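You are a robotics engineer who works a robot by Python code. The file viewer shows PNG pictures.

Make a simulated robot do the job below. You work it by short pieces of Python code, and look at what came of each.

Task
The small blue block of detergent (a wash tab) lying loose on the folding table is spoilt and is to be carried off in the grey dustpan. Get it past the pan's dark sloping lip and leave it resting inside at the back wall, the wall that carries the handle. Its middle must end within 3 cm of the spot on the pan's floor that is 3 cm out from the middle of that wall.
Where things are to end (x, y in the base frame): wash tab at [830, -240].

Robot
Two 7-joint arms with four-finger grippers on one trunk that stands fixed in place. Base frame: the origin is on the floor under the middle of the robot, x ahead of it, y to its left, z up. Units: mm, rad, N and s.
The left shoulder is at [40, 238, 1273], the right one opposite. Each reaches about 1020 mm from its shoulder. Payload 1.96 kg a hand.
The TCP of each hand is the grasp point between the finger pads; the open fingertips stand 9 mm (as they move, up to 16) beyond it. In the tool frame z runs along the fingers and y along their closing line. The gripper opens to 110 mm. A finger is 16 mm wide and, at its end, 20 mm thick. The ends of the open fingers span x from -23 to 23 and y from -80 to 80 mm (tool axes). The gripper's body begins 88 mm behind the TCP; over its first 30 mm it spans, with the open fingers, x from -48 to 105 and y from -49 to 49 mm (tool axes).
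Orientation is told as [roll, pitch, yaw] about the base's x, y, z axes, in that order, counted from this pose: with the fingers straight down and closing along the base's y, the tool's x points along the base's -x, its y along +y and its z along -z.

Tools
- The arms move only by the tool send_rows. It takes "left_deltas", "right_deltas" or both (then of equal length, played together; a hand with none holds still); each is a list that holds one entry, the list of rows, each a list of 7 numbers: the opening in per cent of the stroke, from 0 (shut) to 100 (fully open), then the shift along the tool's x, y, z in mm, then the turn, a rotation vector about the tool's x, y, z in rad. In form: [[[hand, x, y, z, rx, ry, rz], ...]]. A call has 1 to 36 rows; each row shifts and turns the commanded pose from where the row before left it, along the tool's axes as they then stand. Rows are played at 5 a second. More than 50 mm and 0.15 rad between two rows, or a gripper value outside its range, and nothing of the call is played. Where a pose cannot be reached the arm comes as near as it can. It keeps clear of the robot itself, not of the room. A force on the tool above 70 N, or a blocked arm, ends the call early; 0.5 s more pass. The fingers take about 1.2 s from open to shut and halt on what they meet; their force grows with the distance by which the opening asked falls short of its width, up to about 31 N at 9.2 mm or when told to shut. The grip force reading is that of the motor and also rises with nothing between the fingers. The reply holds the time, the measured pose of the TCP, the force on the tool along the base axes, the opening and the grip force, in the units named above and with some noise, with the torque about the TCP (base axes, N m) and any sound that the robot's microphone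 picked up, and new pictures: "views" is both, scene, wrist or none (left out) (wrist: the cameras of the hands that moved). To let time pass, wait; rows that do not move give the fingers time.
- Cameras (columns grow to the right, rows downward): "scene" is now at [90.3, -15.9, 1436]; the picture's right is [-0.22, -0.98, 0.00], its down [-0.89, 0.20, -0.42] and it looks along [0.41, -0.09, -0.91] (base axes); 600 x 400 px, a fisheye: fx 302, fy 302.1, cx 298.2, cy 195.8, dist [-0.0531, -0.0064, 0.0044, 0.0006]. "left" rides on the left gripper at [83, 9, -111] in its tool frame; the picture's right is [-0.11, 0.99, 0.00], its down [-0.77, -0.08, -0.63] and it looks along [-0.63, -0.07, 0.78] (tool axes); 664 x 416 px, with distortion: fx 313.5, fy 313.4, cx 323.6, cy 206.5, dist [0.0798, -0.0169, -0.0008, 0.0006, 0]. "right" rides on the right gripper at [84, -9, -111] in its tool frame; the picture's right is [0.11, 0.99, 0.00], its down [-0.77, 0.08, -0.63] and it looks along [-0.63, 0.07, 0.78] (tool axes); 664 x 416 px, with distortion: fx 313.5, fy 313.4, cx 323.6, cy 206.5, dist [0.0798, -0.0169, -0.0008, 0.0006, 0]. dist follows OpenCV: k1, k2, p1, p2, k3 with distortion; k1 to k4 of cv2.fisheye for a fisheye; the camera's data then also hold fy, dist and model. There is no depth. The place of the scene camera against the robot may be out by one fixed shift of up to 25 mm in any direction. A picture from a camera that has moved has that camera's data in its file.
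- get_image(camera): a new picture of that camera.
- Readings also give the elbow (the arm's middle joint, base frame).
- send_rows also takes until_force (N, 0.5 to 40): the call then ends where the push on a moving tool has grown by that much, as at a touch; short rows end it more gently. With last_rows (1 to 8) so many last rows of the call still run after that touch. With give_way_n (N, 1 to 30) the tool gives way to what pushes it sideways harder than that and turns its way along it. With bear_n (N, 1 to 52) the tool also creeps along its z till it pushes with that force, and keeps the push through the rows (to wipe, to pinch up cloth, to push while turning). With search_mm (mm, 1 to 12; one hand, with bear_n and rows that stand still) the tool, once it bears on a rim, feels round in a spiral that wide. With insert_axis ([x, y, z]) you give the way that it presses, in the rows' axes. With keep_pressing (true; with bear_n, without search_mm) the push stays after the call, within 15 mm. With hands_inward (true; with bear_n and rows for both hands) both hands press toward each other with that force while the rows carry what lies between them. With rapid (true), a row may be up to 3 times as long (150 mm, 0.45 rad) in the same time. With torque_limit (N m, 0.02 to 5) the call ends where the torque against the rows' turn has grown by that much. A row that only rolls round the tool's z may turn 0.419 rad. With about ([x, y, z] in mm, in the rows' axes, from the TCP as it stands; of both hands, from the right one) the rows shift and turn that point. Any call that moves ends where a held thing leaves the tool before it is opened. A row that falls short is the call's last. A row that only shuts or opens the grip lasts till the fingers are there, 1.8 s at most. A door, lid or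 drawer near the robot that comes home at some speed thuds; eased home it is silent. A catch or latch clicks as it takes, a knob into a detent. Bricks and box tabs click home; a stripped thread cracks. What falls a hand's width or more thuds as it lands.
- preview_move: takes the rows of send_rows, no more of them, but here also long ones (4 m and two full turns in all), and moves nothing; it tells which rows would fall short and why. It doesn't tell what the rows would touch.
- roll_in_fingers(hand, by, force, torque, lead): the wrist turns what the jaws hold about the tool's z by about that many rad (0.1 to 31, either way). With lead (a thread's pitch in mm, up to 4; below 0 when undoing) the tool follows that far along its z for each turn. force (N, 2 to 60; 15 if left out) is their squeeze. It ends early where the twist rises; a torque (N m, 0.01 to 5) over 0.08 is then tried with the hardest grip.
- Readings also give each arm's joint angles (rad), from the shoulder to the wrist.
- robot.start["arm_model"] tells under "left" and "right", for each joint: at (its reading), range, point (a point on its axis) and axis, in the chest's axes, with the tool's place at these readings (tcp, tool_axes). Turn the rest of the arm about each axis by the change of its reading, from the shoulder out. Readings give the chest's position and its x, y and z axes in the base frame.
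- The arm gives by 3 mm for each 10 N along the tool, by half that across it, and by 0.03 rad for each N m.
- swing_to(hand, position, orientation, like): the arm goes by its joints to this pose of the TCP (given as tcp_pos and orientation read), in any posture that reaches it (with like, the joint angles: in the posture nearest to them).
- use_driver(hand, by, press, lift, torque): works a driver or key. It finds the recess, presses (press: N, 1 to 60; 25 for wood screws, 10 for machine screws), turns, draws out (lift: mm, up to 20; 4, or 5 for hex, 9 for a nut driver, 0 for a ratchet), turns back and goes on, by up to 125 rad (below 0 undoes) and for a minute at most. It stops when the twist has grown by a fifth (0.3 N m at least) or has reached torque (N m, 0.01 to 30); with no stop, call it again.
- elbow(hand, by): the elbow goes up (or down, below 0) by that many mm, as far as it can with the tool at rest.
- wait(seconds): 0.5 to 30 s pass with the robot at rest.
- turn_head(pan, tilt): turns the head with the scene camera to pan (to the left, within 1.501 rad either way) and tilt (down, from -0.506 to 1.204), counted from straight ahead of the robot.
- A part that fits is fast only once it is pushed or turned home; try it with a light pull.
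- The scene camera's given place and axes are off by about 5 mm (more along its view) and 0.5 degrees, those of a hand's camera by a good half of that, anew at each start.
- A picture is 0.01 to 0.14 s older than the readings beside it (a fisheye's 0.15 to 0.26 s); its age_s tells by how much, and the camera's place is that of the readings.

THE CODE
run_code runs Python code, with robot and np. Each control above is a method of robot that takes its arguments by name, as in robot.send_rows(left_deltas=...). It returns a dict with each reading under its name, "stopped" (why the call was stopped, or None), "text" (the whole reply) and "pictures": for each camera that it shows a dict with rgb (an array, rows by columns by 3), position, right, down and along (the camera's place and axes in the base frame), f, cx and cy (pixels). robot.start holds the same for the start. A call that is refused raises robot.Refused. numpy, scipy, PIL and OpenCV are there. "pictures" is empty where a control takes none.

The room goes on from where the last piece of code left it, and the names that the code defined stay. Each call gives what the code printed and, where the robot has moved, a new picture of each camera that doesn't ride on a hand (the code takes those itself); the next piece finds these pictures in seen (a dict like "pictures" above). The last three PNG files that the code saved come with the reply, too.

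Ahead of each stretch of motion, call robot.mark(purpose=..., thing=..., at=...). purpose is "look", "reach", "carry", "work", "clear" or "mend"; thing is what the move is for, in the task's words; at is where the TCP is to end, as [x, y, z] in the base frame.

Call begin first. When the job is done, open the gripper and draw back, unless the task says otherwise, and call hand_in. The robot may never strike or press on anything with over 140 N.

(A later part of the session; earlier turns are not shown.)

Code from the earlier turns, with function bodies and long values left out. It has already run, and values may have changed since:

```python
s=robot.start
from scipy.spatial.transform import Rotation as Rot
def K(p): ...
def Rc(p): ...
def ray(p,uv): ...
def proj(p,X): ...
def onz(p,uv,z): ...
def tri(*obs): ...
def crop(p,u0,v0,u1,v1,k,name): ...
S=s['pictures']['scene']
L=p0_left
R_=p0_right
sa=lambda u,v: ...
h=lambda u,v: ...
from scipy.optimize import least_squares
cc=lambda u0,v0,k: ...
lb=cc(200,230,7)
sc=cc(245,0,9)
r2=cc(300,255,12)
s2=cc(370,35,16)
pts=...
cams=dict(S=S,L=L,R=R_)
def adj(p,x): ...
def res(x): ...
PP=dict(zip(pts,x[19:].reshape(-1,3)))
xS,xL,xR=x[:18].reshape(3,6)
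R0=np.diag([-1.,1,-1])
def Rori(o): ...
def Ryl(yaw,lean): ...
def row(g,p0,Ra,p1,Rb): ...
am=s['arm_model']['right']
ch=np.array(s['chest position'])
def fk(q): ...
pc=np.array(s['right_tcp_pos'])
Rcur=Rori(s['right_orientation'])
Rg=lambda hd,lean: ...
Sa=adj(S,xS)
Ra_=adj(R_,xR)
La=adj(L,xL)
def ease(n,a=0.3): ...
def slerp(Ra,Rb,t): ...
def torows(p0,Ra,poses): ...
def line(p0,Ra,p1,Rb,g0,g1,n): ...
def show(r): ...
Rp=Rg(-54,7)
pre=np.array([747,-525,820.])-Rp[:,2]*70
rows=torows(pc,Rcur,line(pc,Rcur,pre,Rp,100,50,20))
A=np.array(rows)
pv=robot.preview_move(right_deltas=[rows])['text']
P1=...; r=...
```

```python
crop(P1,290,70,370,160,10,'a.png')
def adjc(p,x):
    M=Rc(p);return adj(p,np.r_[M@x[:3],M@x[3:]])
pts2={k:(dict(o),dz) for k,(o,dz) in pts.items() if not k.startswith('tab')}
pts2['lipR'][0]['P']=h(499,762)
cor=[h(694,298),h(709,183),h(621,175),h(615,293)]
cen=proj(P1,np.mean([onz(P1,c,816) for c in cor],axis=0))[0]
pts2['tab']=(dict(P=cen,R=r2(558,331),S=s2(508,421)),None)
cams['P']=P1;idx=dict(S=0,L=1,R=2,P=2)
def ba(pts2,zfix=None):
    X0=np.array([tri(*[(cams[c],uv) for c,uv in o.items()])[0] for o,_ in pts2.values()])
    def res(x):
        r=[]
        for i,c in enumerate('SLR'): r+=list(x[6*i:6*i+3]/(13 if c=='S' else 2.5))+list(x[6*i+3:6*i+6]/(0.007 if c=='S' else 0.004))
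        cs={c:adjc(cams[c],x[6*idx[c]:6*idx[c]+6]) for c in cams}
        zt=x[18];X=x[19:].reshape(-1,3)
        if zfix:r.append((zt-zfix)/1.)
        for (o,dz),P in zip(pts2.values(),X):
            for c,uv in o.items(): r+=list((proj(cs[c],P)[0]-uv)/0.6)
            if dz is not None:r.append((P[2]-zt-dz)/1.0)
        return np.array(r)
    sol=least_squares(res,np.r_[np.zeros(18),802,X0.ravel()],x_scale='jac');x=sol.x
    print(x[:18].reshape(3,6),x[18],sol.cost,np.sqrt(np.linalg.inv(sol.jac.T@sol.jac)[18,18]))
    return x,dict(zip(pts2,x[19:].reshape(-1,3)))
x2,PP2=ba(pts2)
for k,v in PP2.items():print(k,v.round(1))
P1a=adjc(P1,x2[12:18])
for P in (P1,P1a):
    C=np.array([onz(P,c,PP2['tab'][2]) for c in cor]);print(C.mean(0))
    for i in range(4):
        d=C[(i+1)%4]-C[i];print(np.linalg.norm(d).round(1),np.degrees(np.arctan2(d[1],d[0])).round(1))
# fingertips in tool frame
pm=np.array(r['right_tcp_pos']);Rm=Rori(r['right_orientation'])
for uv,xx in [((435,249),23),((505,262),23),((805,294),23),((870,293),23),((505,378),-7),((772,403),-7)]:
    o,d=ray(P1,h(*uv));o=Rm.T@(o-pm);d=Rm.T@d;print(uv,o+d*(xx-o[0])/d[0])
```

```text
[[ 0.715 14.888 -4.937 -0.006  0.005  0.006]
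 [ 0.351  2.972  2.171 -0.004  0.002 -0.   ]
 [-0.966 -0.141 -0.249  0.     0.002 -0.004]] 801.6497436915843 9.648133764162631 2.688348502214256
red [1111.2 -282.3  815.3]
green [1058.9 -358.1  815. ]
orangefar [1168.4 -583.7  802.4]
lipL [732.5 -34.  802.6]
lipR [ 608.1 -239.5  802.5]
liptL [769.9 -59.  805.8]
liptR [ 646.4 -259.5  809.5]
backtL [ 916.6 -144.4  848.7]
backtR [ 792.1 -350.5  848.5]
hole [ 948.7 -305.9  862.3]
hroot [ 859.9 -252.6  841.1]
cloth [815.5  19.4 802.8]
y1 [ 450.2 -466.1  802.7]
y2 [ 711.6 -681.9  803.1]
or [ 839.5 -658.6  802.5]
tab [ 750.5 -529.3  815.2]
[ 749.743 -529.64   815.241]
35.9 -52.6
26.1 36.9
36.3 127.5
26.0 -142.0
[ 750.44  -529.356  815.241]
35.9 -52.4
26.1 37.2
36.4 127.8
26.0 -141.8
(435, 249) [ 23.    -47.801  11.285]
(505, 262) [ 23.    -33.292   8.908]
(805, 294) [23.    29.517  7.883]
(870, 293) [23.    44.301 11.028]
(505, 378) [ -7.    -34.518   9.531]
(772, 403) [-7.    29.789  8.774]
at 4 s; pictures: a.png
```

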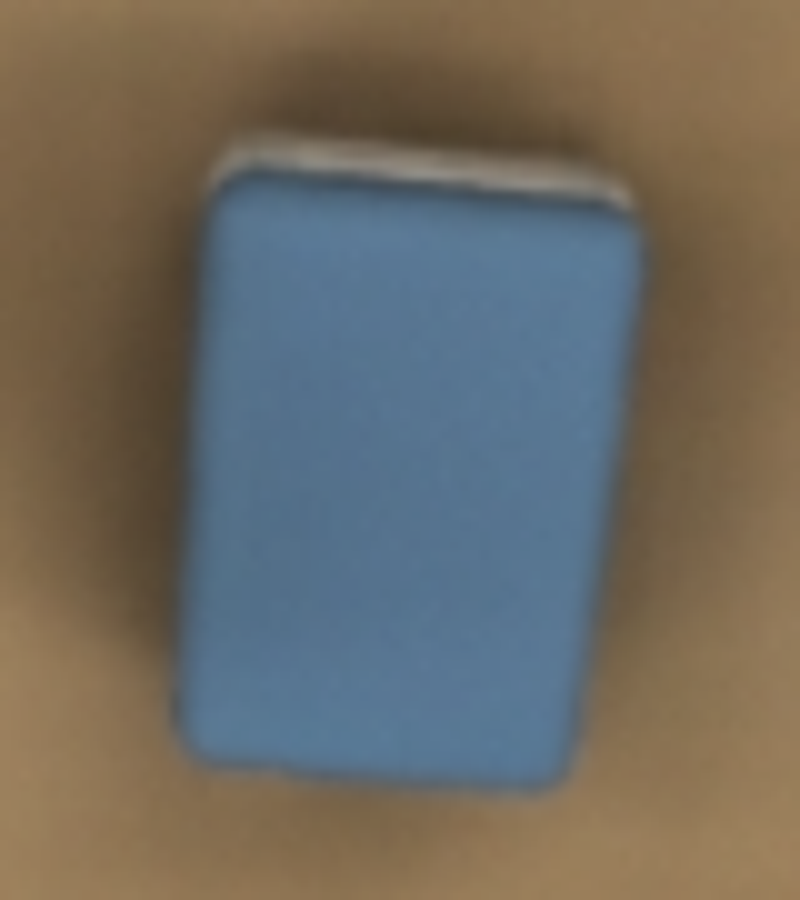

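```python
L1=robot.get_image(camera='left')['pictures']['left'];crop(L1,0,200,160,400,6,'a.png')
crop(P1,180,105,470,240,5,'b.png')
print(proj(adjc(L1,x2[6:12]),[pm,pm+Rm@[23,30,12],pm+Rm@[-23,30,12]]))
```

```text
[[ 43.41  291.717]
 [ 24.727 291.396]
 [ 22.69  268.962]]
at 4 s; pictures: a.png, b.png
```

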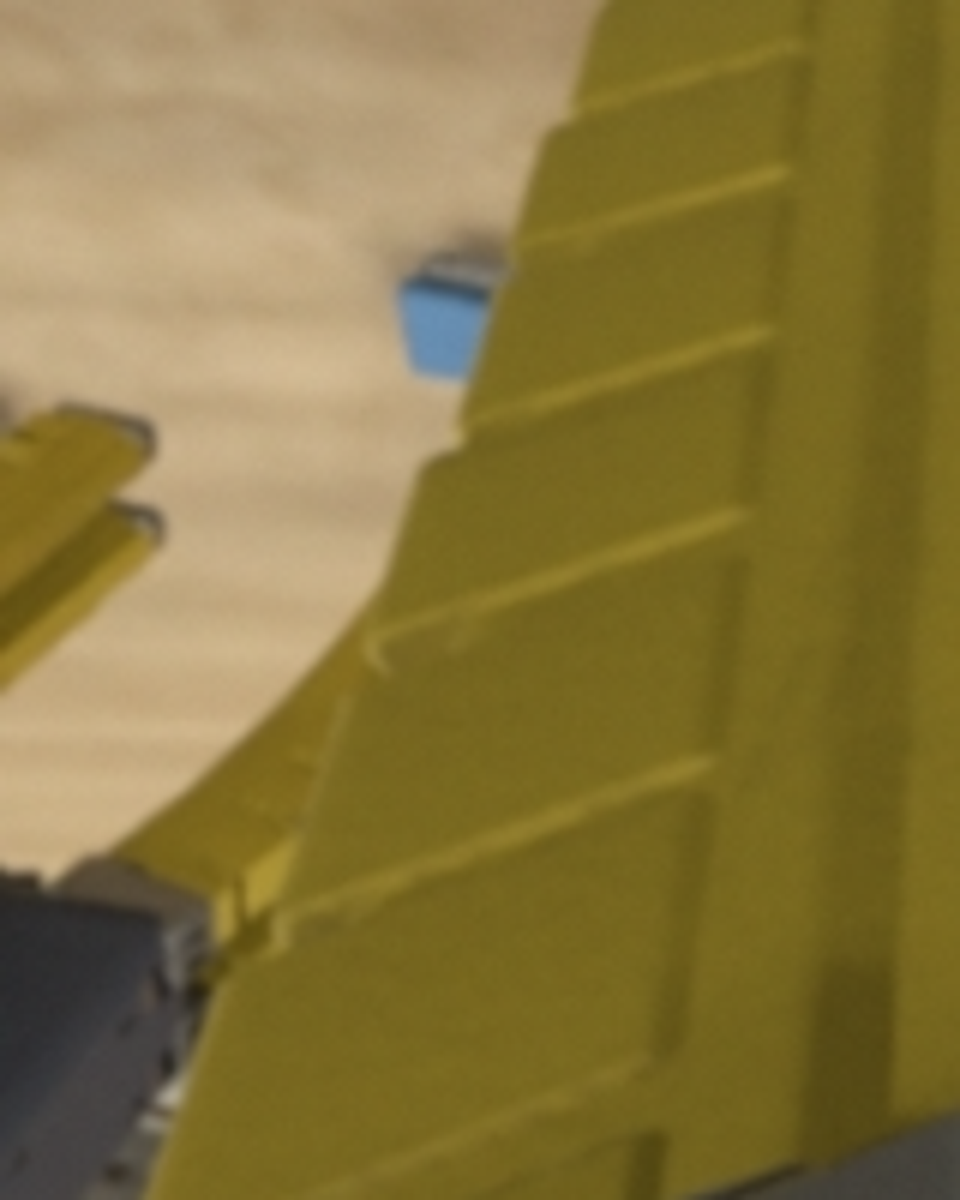

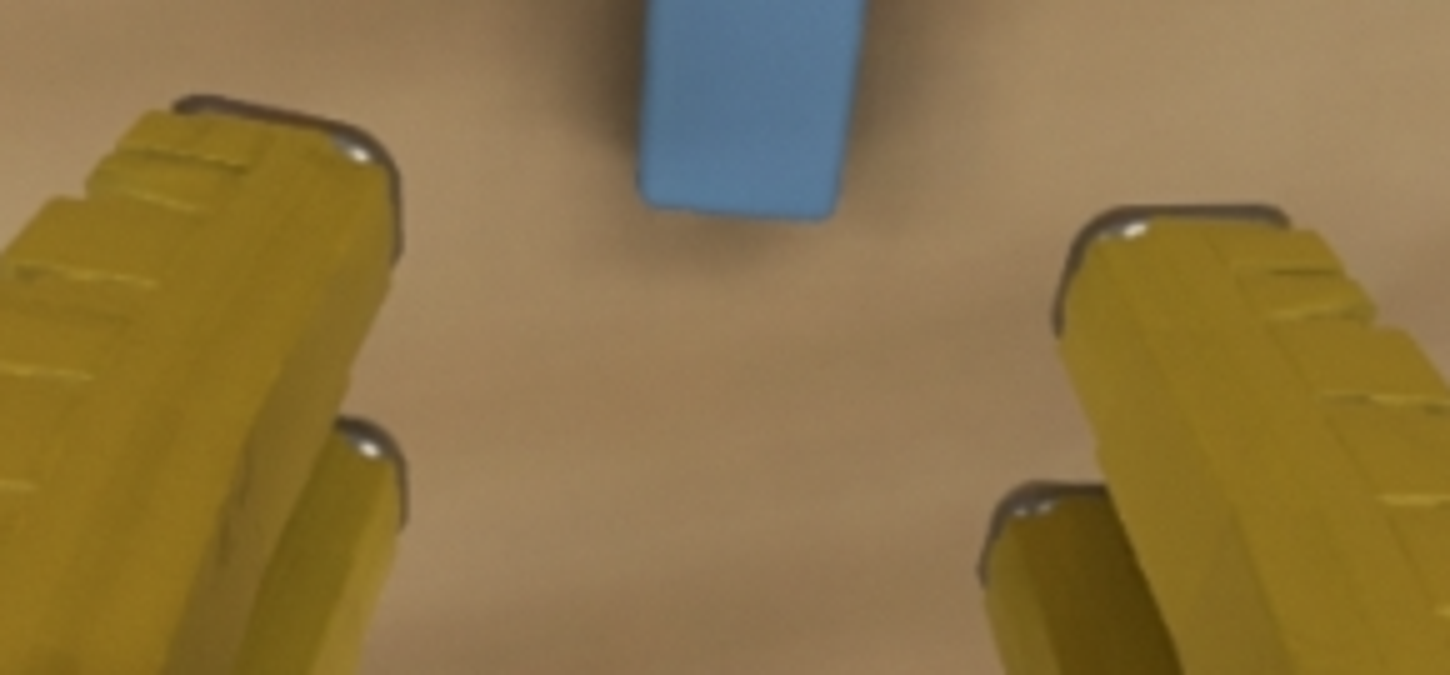

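```python
q=robot.get_image(camera='right');print(q.get('right_tcp_pos'),q['pictures']['right']['position'],P1['position'])
cur=np.array([743.8,-518.9,889.5]);Rcur=Rp
Rk=Rg(-52.5,6);tg=np.array([748.0,-529.4,827.])
rows=torows(cur,Rcur,line(cur,Rcur,tg,Rk,50,40,6))
robot.mark(purpose='reach',thing='wash tab',at=[748.5,-530,819])
r=robot.send_rows(right_deltas=[rows],views='wrist');show(r)
P2=robot.get_image(camera='right')['pictures']['right'];crop(P2,0,0,664,416,2,'a.png')
L1=robot.get_image(camera='left')['pictures']['left'];crop(L1,0,200,120,300,8,'b.png')
```

```text
None [ 793.6 -569.9 1010.2] [ 793.6 -569.9 1010.2]
stopped None
time_s 6.0
right_tcp_pos [746.3, -527.2, 826.9]
right_orientation [0.003, 0.102, 2.222]
right_ft_force [-0.4, -0.2, -0.8]
right_ft_torque [-0.01, 0.01, 0.05]
right_width 45.8
right_grip_force 3.1
right_joint angles [1.185, 0.127, 1.26, 0.552, 1.574, 1.581, -0.197]
right_elbow [444.3, -329.1, 1119.0]
["right joints allow a turn about the tool's z of: [3.142, -2.793]"]
at 6 s; pictures: scene, a.png, b.png
```

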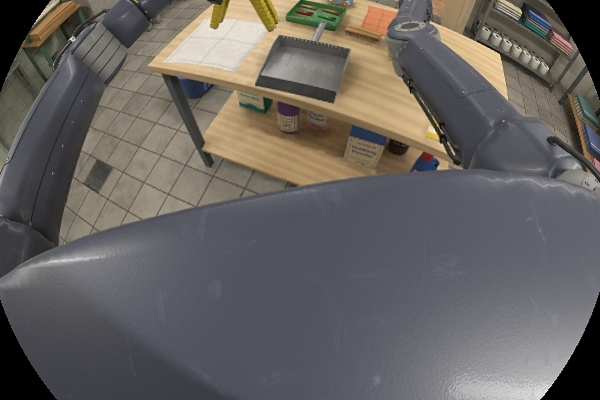

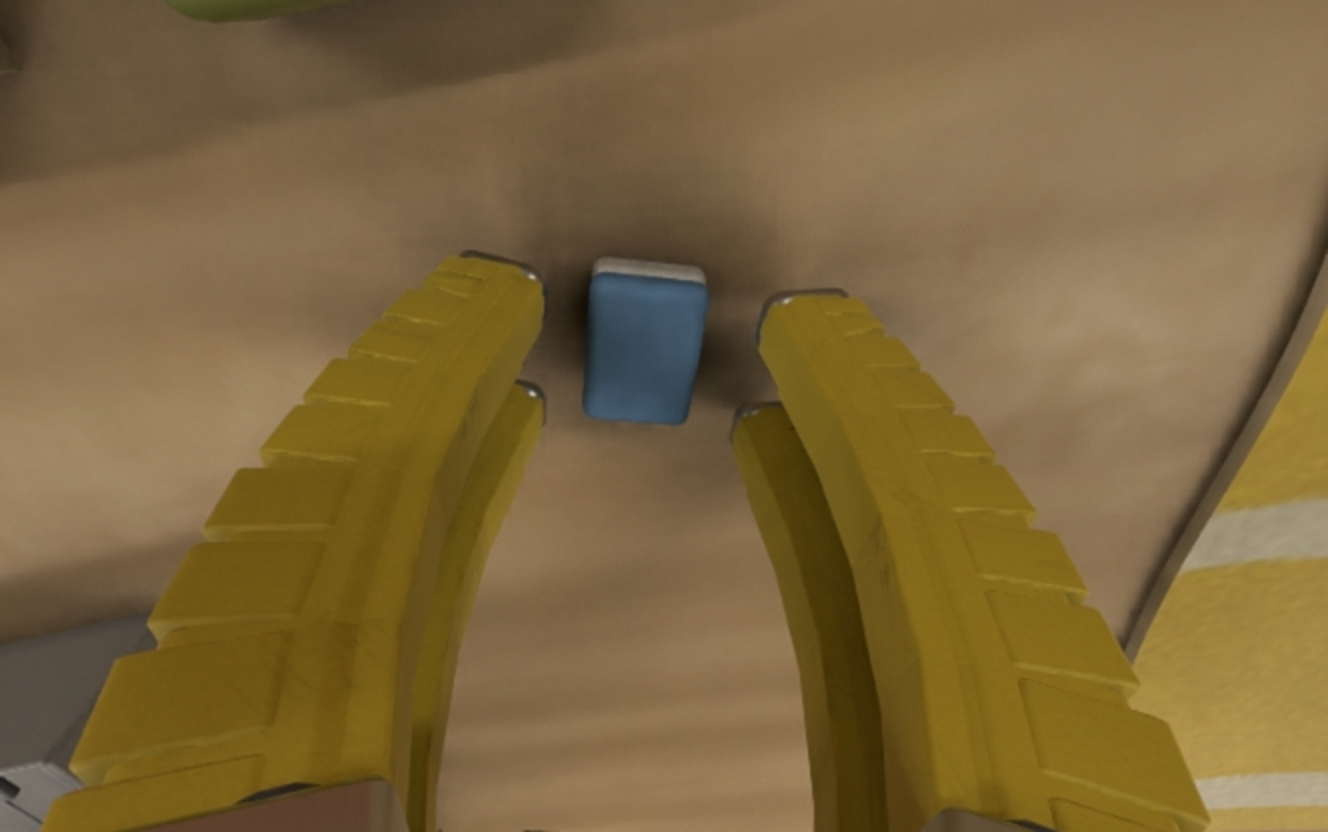

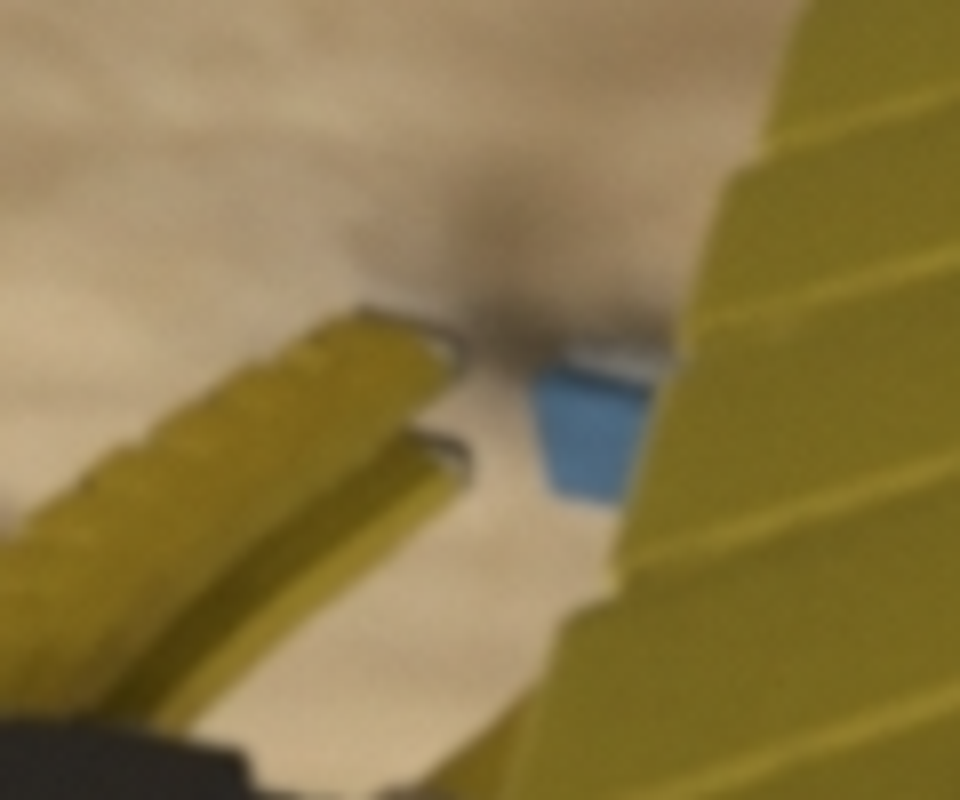

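```python
cor2=[h(687,425),h(709,286),h(590,274),h(582,417)]
T=np.array([tri((P1,a),(P2,b))[0] for a,b in zip(cor,cor2)]);print(T,T.mean(0))
pm=np.array(r['right_tcp_pos']);Rm=Rori(r['right_orientation'])
for z in (812,814,816):
    for P,c_ in((P1,cor),(P2,cor2)):
        C=np.array([onz(P,c,z) for c in c_]);print(z,C.mean(0),[np.linalg.norm(C[(i+1)%4]-C[i]).round(1) for i in range(4)],Rm.T@(C.mean(0)-pm))
```

```text
[[ 728.3 -523.   814.3]
 [ 749.  -551.1  809. ]
 [ 770.7 -535.1  809.7]
 [ 748.9 -506.8  813.8]] [ 749.225 -529.     811.7  ]
812 [ 749.014 -528.971  812.   ] [np.float64(36.5), np.float64(26.5), np.float64(36.9), np.float64(26.4)] [ 1.52  -1.131 15.13 ]
812 [ 749.229 -528.765  812.   ] [np.float64(37.6), np.float64(26.5), np.float64(37.9), np.float64(26.9)] [ 1.487 -1.426 15.126]
814 [ 749.464 -529.384  814.   ] [np.float64(36.1), np.float64(26.2), np.float64(36.6), np.float64(26.1)] [ 2.322 -1.232 13.201]
814 [ 749.959 -529.532  814.   ] [np.float64(37.0), np.float64(26.1), np.float64(37.3), np.float64(26.5)] [ 2.738 -1.536 13.243]
816 [ 749.914 -529.797  816.   ] [np.float64(35.7), np.float64(26.0), np.float64(36.2), np.float64(25.9)] [ 3.124 -1.334 11.273]
816 [ 750.689 -530.299  816.   ] [np.float64(36.5), np.float64(25.7), np.float64(36.7), np.float64(26.0)] [ 3.989 -1.646 11.36 ]
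at 6 s; pictures: none, as the robot has not moved
```

```python
d=Rk.T@np.array([1.3,-1.7,-9.5])
r=robot.send_rows(right_deltas=[[[40,*map(float,d*f),0,0,0] for f in (.45,.35,.2)]],until_force=3);show(r)
if not r['stopped'] and r['right_ft_force'][2]<3:
    r=robot.send_rows(right_deltas=[[[17,0,0,0,0,0,0]]],views='wrist');show(r)
P3=robot.get_image(camera='right')['pictures']['right'];crop(P3,0,0,664,416,2,'a.png')
L1=robot.get_image(camera='left')['pictures']['left'];crop(L1,0,200,120,300,8,'b.png')
```

```text
stopped None
time_s 7.0
right_tcp_pos [747.4, -529.4, 816.8]
right_orientation [0.003, 0.102, 2.222]
right_ft_force [-0.4, 0.4, -0.6]
right_ft_torque [0.02, -0.01, 0.01]
right_width 45.8
right_grip_force 3.6
right_joint angles [1.185, 0.161, 1.258, 0.471, 1.587, 1.541, -0.141]
right_elbow [445.0, -339.3, 1119.3]
["right joints allow a turn about the tool's z of: [3.142, -2.793]"]
stopped None
time_s 8.0
right_tcp_pos [747.4, -529.4, 817.3]
right_orientation [0.001, 0.104, 2.222]
right_ft_force [0.3, 0.7, 0.7]
right_ft_torque [0.0, 0.01, -0.01]
right_width 24.8
right_grip_force 15.7
right_joint angles [1.185, 0.161, 1.26, 0.473, 1.587, 1.543, -0.141]
right_elbow [445.0, -339.3, 1119.3]
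["right joints allow a turn about the tool's z of: [3.142, -2.793]"]
at 8 s; pictures: scene, a.png, b.png
```

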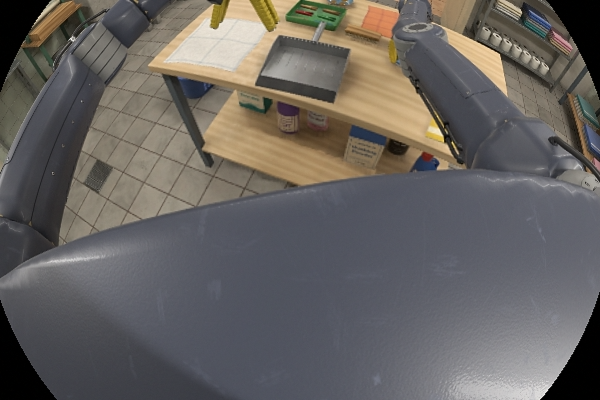

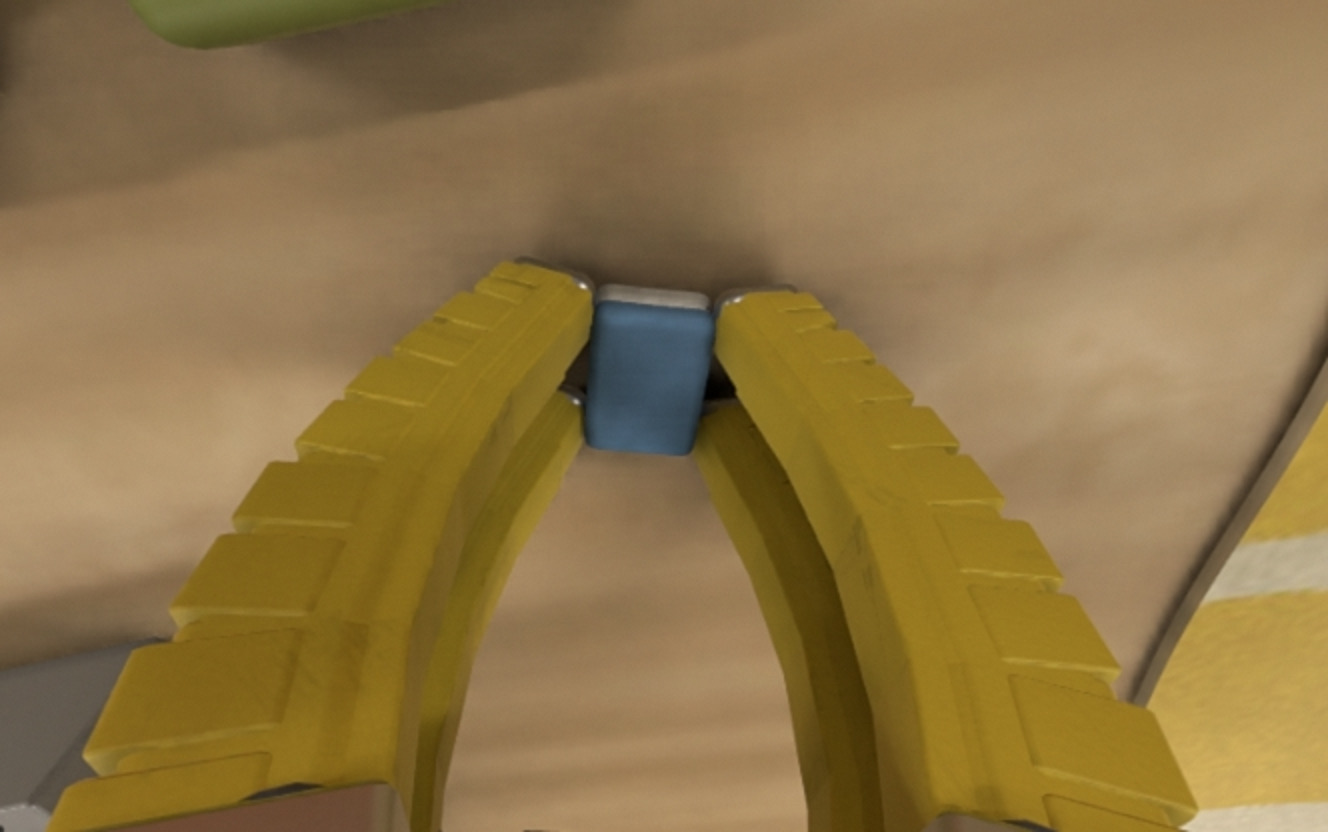

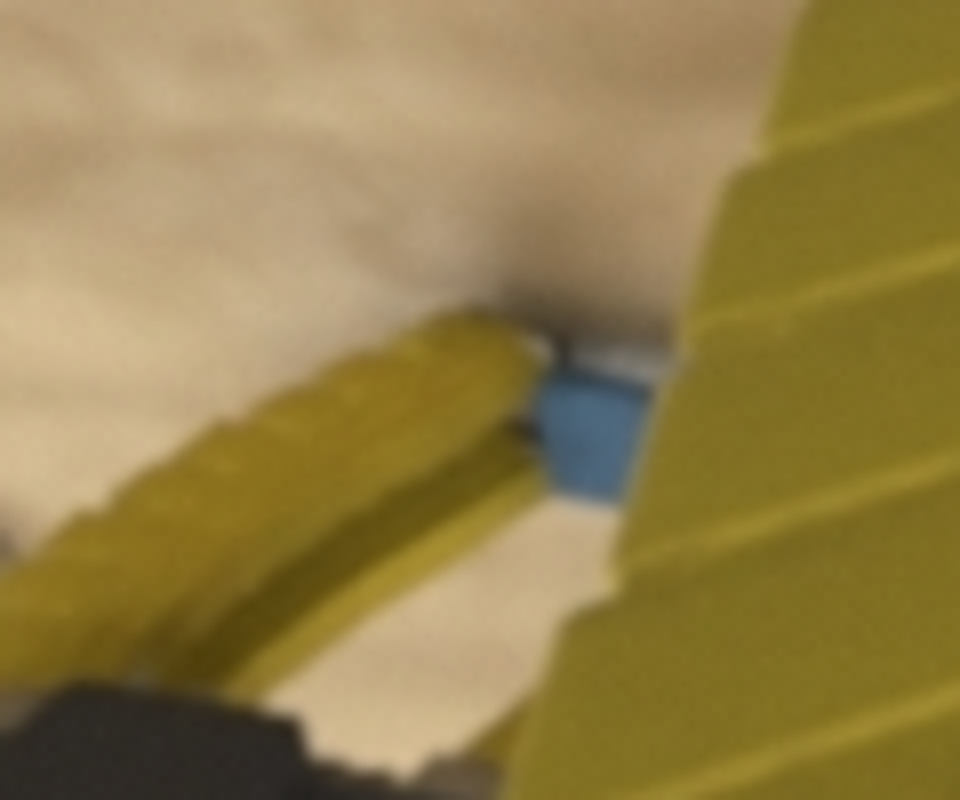

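```python
cur=np.array([747.5,-529.3,817.2]);Rq=Rg(-31,11.5)
goal=np.array([826.,-233,821]);above=goal-Rq[:,2]*55
B=np.array([cur,[742,-522,920],[790,-300,925],above])
bez=lambda B,t:(1-t)**3*B[0]+3*t*(1-t)**2*B[1]+3*t*t*(1-t)*B[2]+t**3*B[3]
poses=[(17,bez(B,t),slerp(Rk,Rq,t*t*(3-2*t))) for t in ease(14)]
print(np.array([p for _,p,_ in poses]).round())
rows=torows(cur,Rk,poses)
pv=robot.preview_move(right_deltas=[rows+[row(17,above,Rq,goal,Rq)]])['text'];print(pv)
if 'every row' in pv:
    robot.mark(purpose='carry',thing='wash tab',at=list(map(float,goal)))
    r=robot.send_rows(right_deltas=[rows]);show(r)
    P4=robot.get_image(camera='right')['pictures']['right'];crop(P4,0,0,664,416,2,'a.png')
    L1=robot.get_image(camera='left')['pictures']['left'];crop(L1,0,0,664,416,2,'b.png')
```

```text
[[ 747. -529.  820.]
 [ 747. -527.  831.]
 [ 748. -519.  849.]
 [ 750. -500.  869.]
 [ 755. -473.  885.]
 [ 762. -440.  897.]
 [ 770. -403.  903.]
 [ 779. -364.  906.]
 [ 788. -325.  904.]
 [ 798. -289.  899.]
 [ 807. -258.  890.]
 [ 813. -238.  882.]
 [ 816. -229.  876.]
 [ 817. -227.  875.]]
every row is in reach
stopped None
time_s 11.2
right_tcp_pos [817.6, -227.6, 875.3]
right_orientation [-0.002, 0.199, 2.596]
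right_ft_force [0.1, -0.6, -0.6]
right_ft_torque [0.02, 0.01, -0.02]
right_width 24.3
right_grip_force 15.9
right_joint angles [1.206, -0.328, 1.126, 0.719, 1.529, 1.573, -0.239]
right_elbow [443.8, -123.8, 1132.6]
["right joints allow a turn about the tool's z of: [3.142, -2.793]"]
at 11 s; pictures: scene, a.png, b.png
```

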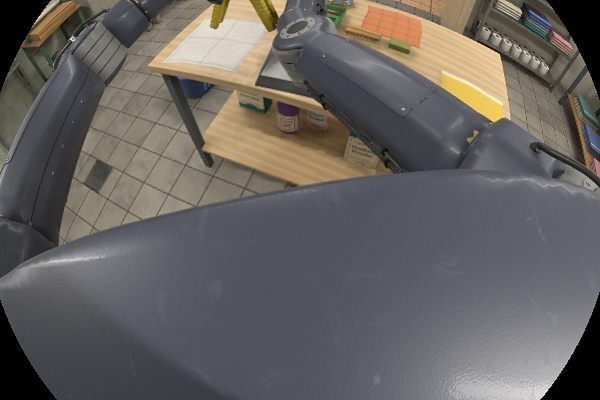

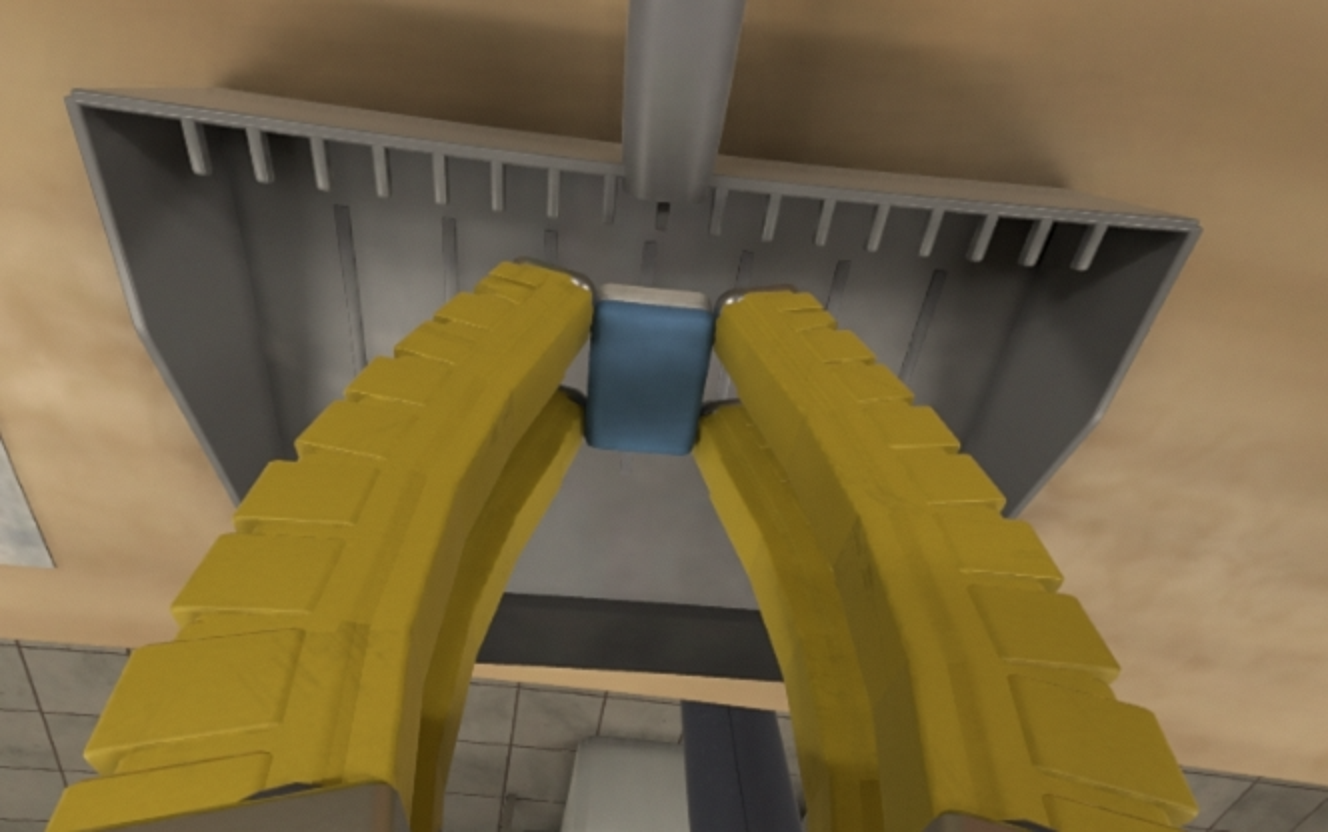

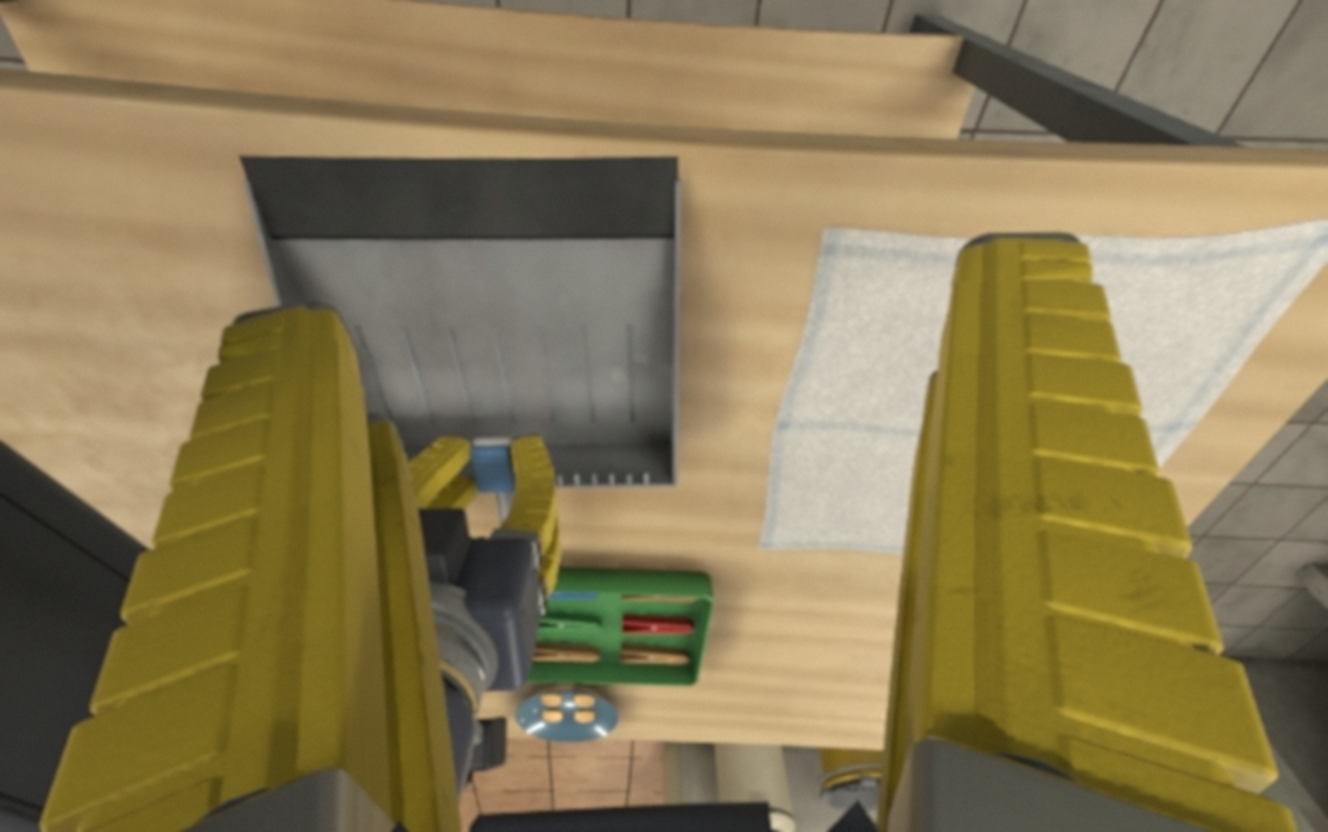

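```python
cams['Q']=P4;idx['Q']=2
pts2['backtL'][0]['Q']=h(66,96);pts2['backtR'][0]['Q']=h(1201,227)
x3,PP3=ba(pts2,zfix=800.5)
for k in('backtL','backtR','lipL','lipR','liptL','liptR','tab'):print(k,PP3[k])
Q=adjc(P4,x3[12:18]);La=adjc(L,x3[6:12]);Sa=adjc(S,x3[:6])
mid=(PP3['backtL']+PP3['backtR'])/2;w=PP3['backtL']-PP3['backtR'];w[2]=0;print(np.linalg.norm(w));w/=np.linalg.norm(w);n=np.array([-w[1],w[0],0]);print(mid,w,n,np.degrees(np.arctan2(-n[1],-n[0])))
pan=lambda X:np.array([(X-mid)@n,(X-mid)@w,X[2]]).round(1)
for nm,uv,z in [('tooth',(662,231),mid[2]-3),('tooth2',(715,235),mid[2]-3),('inner',(745,194),mid[2]),('handle',(666,200),mid[2]),('rib',(650,241),803)]:print(nm,pan(onz(Q,h(*uv),z)))
print('tooth tri',pan(tri((Q,h(200,175)),(La,lb(862,45)))[0]),'rib tri',pan(tri((Q,h(342,206)),(La,h(633,422)))[0]))
print('given',pan(np.array([830,-240,803.])),'now',pan(np.array(r['right_tcp_pos'])),'goal',pan(goal))
for z in(15,0,-15,-30):print(z,pan(goal+Rq@[23,0,z]),pan(np.array(r['right_tcp_pos'])+Rq@[23,0,z]))
crop(L1,195,195,345,275,8,'b.png');crop(P4,250,50,420,170,7,'a.png')
```

```text
[[ 2.149 14.898 -4.617 -0.005  0.004  0.006]
 [ 0.43   3.791  2.434 -0.004  0.002 -0.   ]
 [-1.05  -0.844  2.279 -0.002  0.002 -0.002]] 800.8873208737366 11.422124984519403 0.9225640768594966
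backtL [ 918.074 -144.724  848.459]
backtR [ 791.915 -352.353  849.48 ]
lipL [733.62  -34.306 801.867]
lipR [ 608.86  -240.367  801.735]
liptL [771.007 -59.327 805.249]
liptR [ 647.322 -260.203  808.97 ]
tab [ 750.386 -529.098  815.601]
242.95296751414543
[ 854.994 -248.538  848.97 ] [0.519 0.855 0.   ] [-0.855  0.519  0.   ] -31.28373914356922
tooth [ 12.4  -0.7 846. ]
tooth2 [ 12.  -13.4 846. ]
inner [  1.8 -18.2 849. ]
handle [  4.9  -0.6 849. ]
rib [ 24.4  -0.2 803. ]
tooth tri [ 12.   99.9 847.9] rib tri [ 24.   89.7 805.3]
given [ 25.8  -5.7 803. ] now [ 42.8  -1.5 875.3] goal [ 32.8  -1.8 821. ]
15 [  7.3  -1.7 810.9] [ 17.3  -1.4 865.2]
0 [ 10.3  -1.7 825.6] [ 20.3  -1.4 879.9]
-15 [ 13.3  -1.7 840.3] [ 23.3  -1.4 894.6]
-30 [ 16.3  -1.7 855. ] [ 26.3  -1.4 909.3]
at 11 s; pictures: b.png, a.png
```

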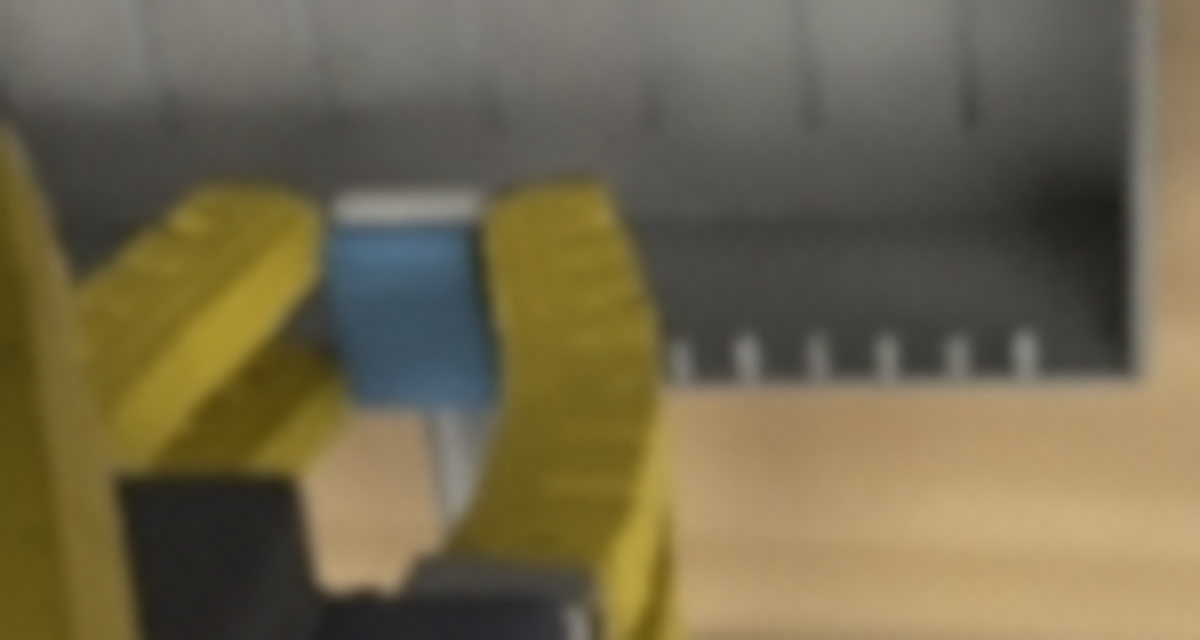

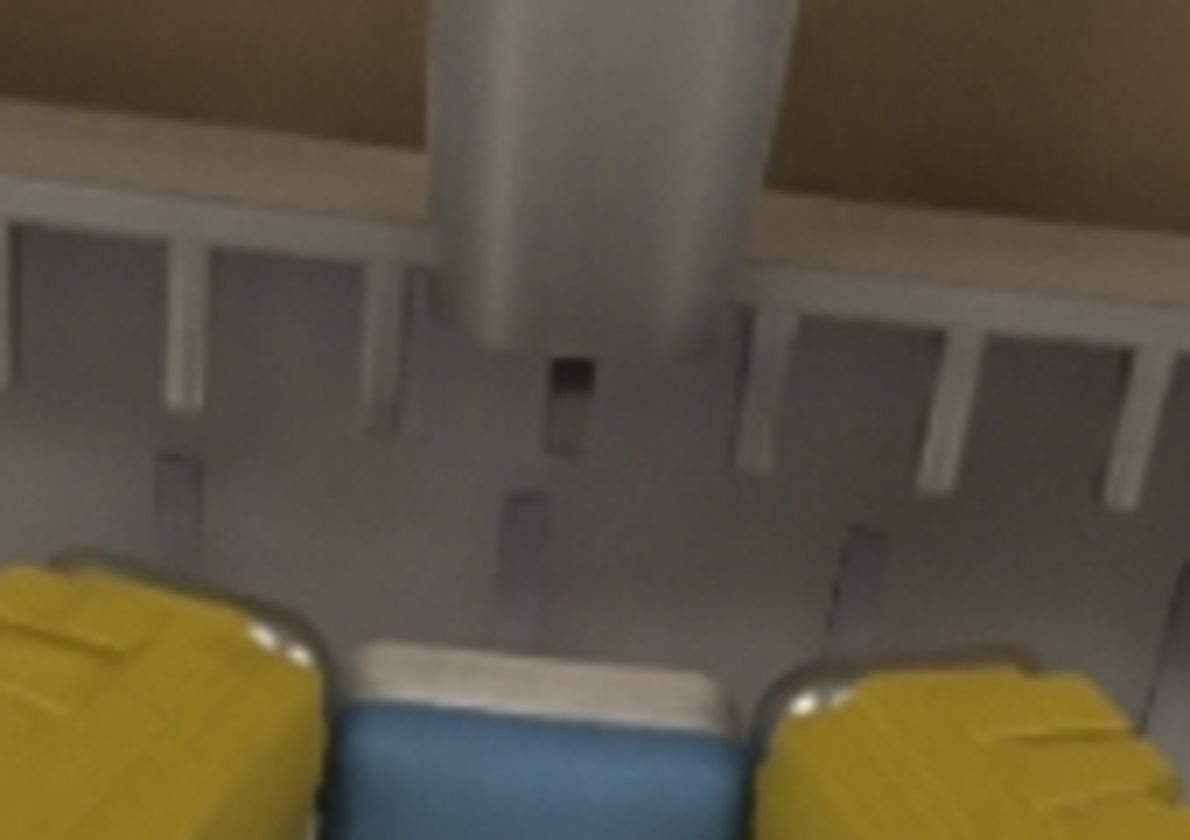

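```python
goal=mid+n*36.5-w*1.0;goal[2]=821
cur=np.array([817.3,-227.5,875.1]);near=goal-Rq[:,2]*9
rows=torows(cur,Rq,line(cur,Rq,near,Rq,17,17,5))
pv=robot.preview_move(right_deltas=[rows+[[17,0,0,13,0,0,0]]])['text'];print(pv,goal)
if 'every row' in pv:
    robot.mark(purpose='carry',thing='wash tab',at=list(map(float,goal)))
    r=robot.send_rows(right_deltas=[rows]);show(r)
    if not r['stopped'] and np.linalg.norm(r['right_ft_force'])<2.5:
        r=robot.send_rows(right_deltas=[[[17,0,0,z,0,0,0] for z in(3,2.5,2,1.5,1.5,1.5)]],until_force=2);show(r)
    print(pan(np.array(r['right_tcp_pos'])))
    P5=robot.get_image(camera='right')['pictures']['right'];crop(P5,0,0,664,416,2,'a.png')
    L1=robot.get_image(camera='left')['pictures']['left'];crop(L1,195,180,345,275,8,'b.png')
```

```text
every row is in reach [ 823.282 -230.439  821.   ]
stopped None
time_s 12.6
right_tcp_pos [822.0, -229.3, 832.2]
right_orientation [-0.002, 0.199, 2.596]
right_ft_force [-0.1, -0.4, -0.3]
right_ft_torque [0.02, 0.02, -0.01]
right_width 24.3
right_grip_force 15.4
right_joint angles [1.183, -0.255, 1.124, 0.543, 1.571, 1.459, -0.099]
right_elbow [452.5, -156.2, 1121.7]
["right joints allow a turn about the tool's z of: [2.967, -2.793]"]
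stopped stopped in row 6 (right hand): the force on the tool changed by as much as was asked; the commanded pose now lies on the row's line, as far along as the tool got
time_s 14.2
right_tcp_pos [822.6, -229.1, 822.1]
right_orientation [-0.004, 0.199, 2.596]
right_ft_force [0.6, 1.1, 0.4]
right_ft_torque [0.02, 0.01, 0.04]
right_width 24.3
right_grip_force 15.7
right_joint angles [1.183, -0.234, 1.122, 0.49, 1.578, 1.433, -0.059]
right_elbow [450.3, -164.6, 1120.9]
["right joints allow a turn about the tool's z of: [2.967, -2.793]", "stopped in row 6 (right hand): the force on the tool changed by as much as was asked; the commanded pose now lies on the row's line, as far along as the tool got"]
[ 37.8  -0.2 822.1]
at 14 s; pictures: scene, a.png, b.png
```

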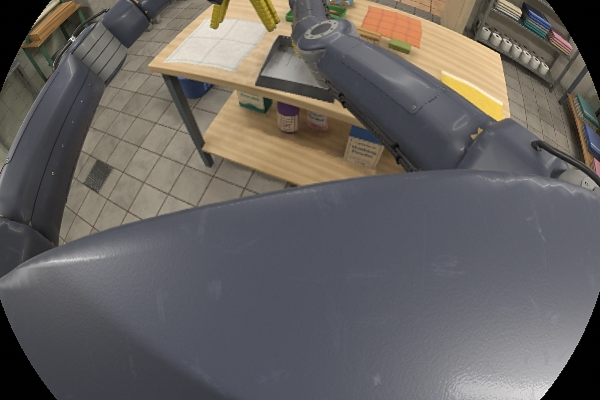

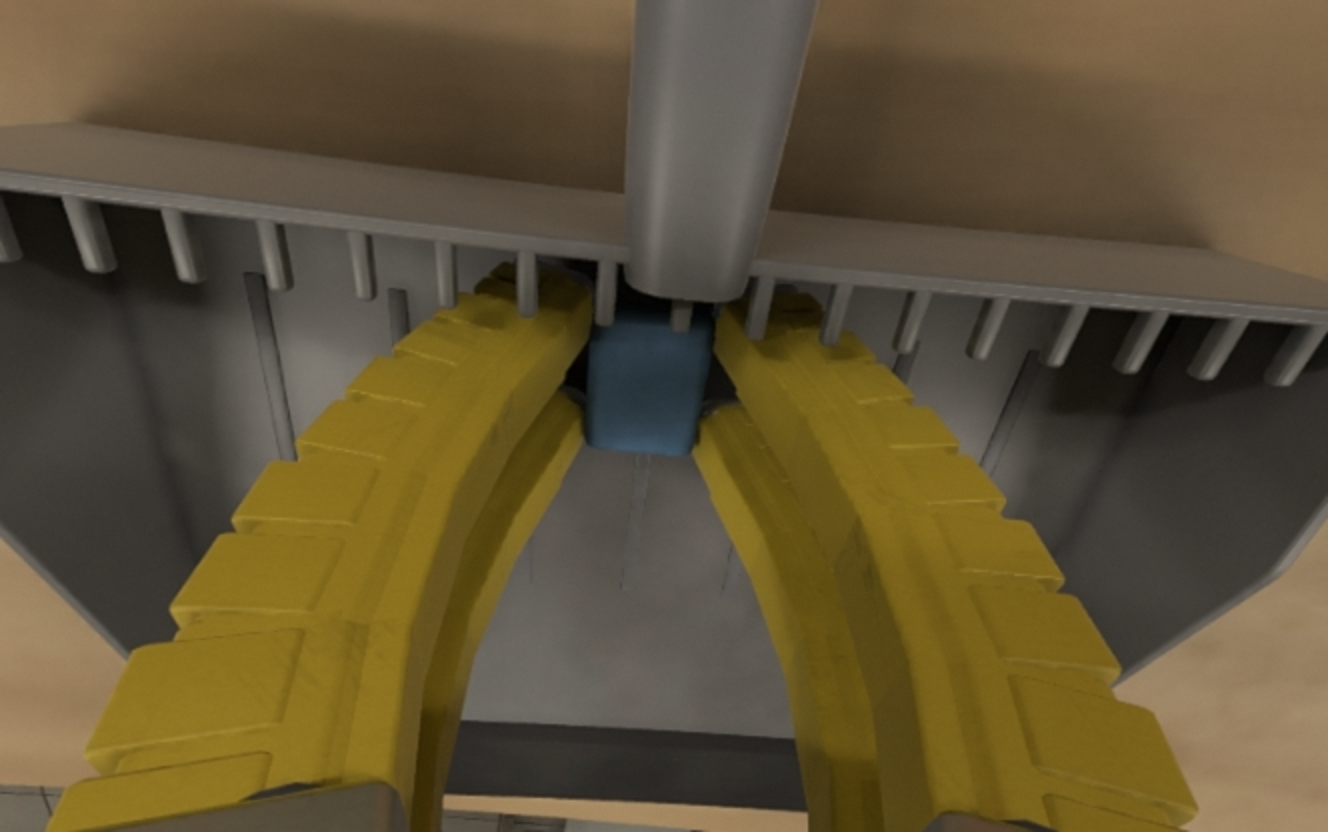

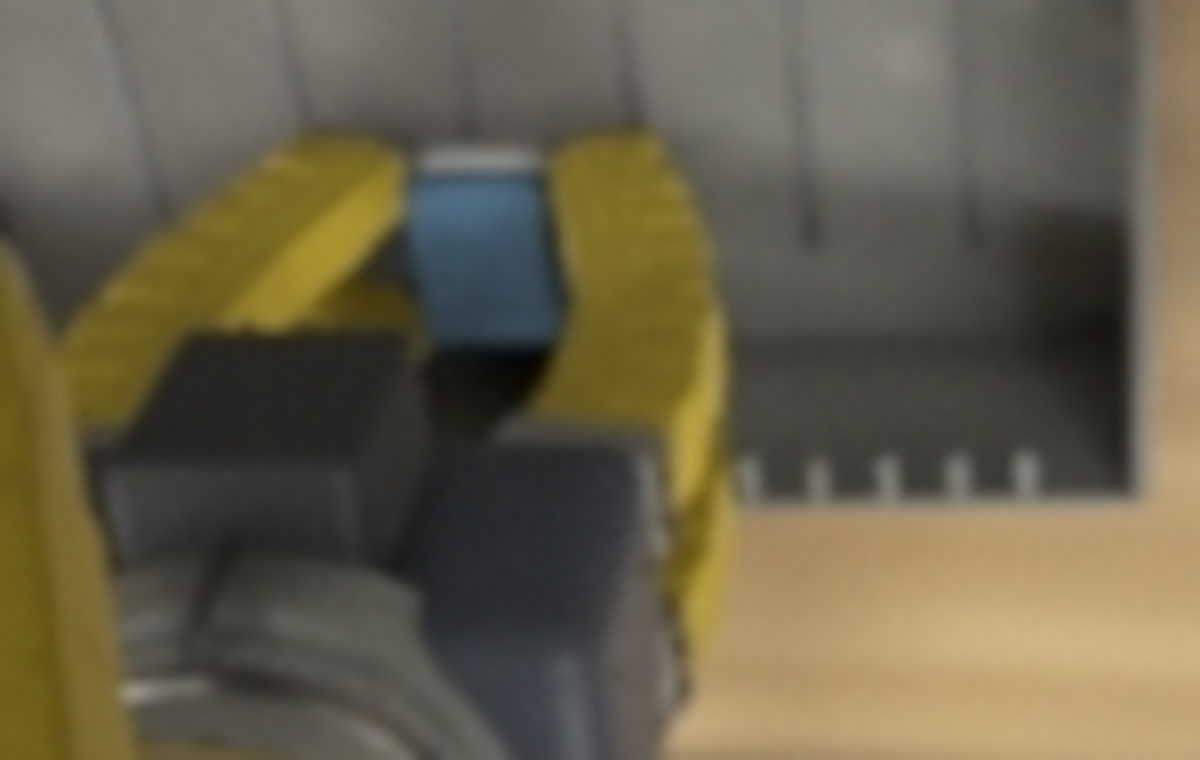

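```python
cur=np.array(r['right_tcp_pos']);end=cur-Rq[:,2]*120+n*10
robot.mark(purpose='clear',thing='wash tab',at=list(map(float,end)))
rows=[[36,0,0,0,0,0,0]]+torows(cur,Rq,line(cur,Rq,end,Rq,36,50,8))
pv=robot.preview_move(right_deltas=[rows])['text'];print(pv)
if 'every row' in pv:
    r=robot.send_rows(right_deltas=[rows]);show(r)
    P6=robot.get_image(camera='right')['pictures']['right'];crop(P6,0,0,664,416,2,'a.png')
    L1=robot.get_image(camera='left')['pictures']['left'];crop(L1,0,0,664,416,2,'b.png')
```

```text
every row is in reach
stopped None
time_s 18.4
right_tcp_pos [793.7, -213.3, 941.6]
right_orientation [-0.003, 0.204, 2.603]
right_ft_force [0.5, -0.6, 0.0]
right_ft_torque [-0.02, 0.0, 0.02]
right_width 55.2
right_grip_force 2.6
right_joint angles [0.991, -0.124, 0.112, 0.99, 2.058, 2.248, -0.325]
right_elbow [425.7, -184.8, 1061.0]
["right joints allow a turn about the tool's z of: [3.316, -3.142]"]
at 18 s; pictures: scene, a.png, b.png
```

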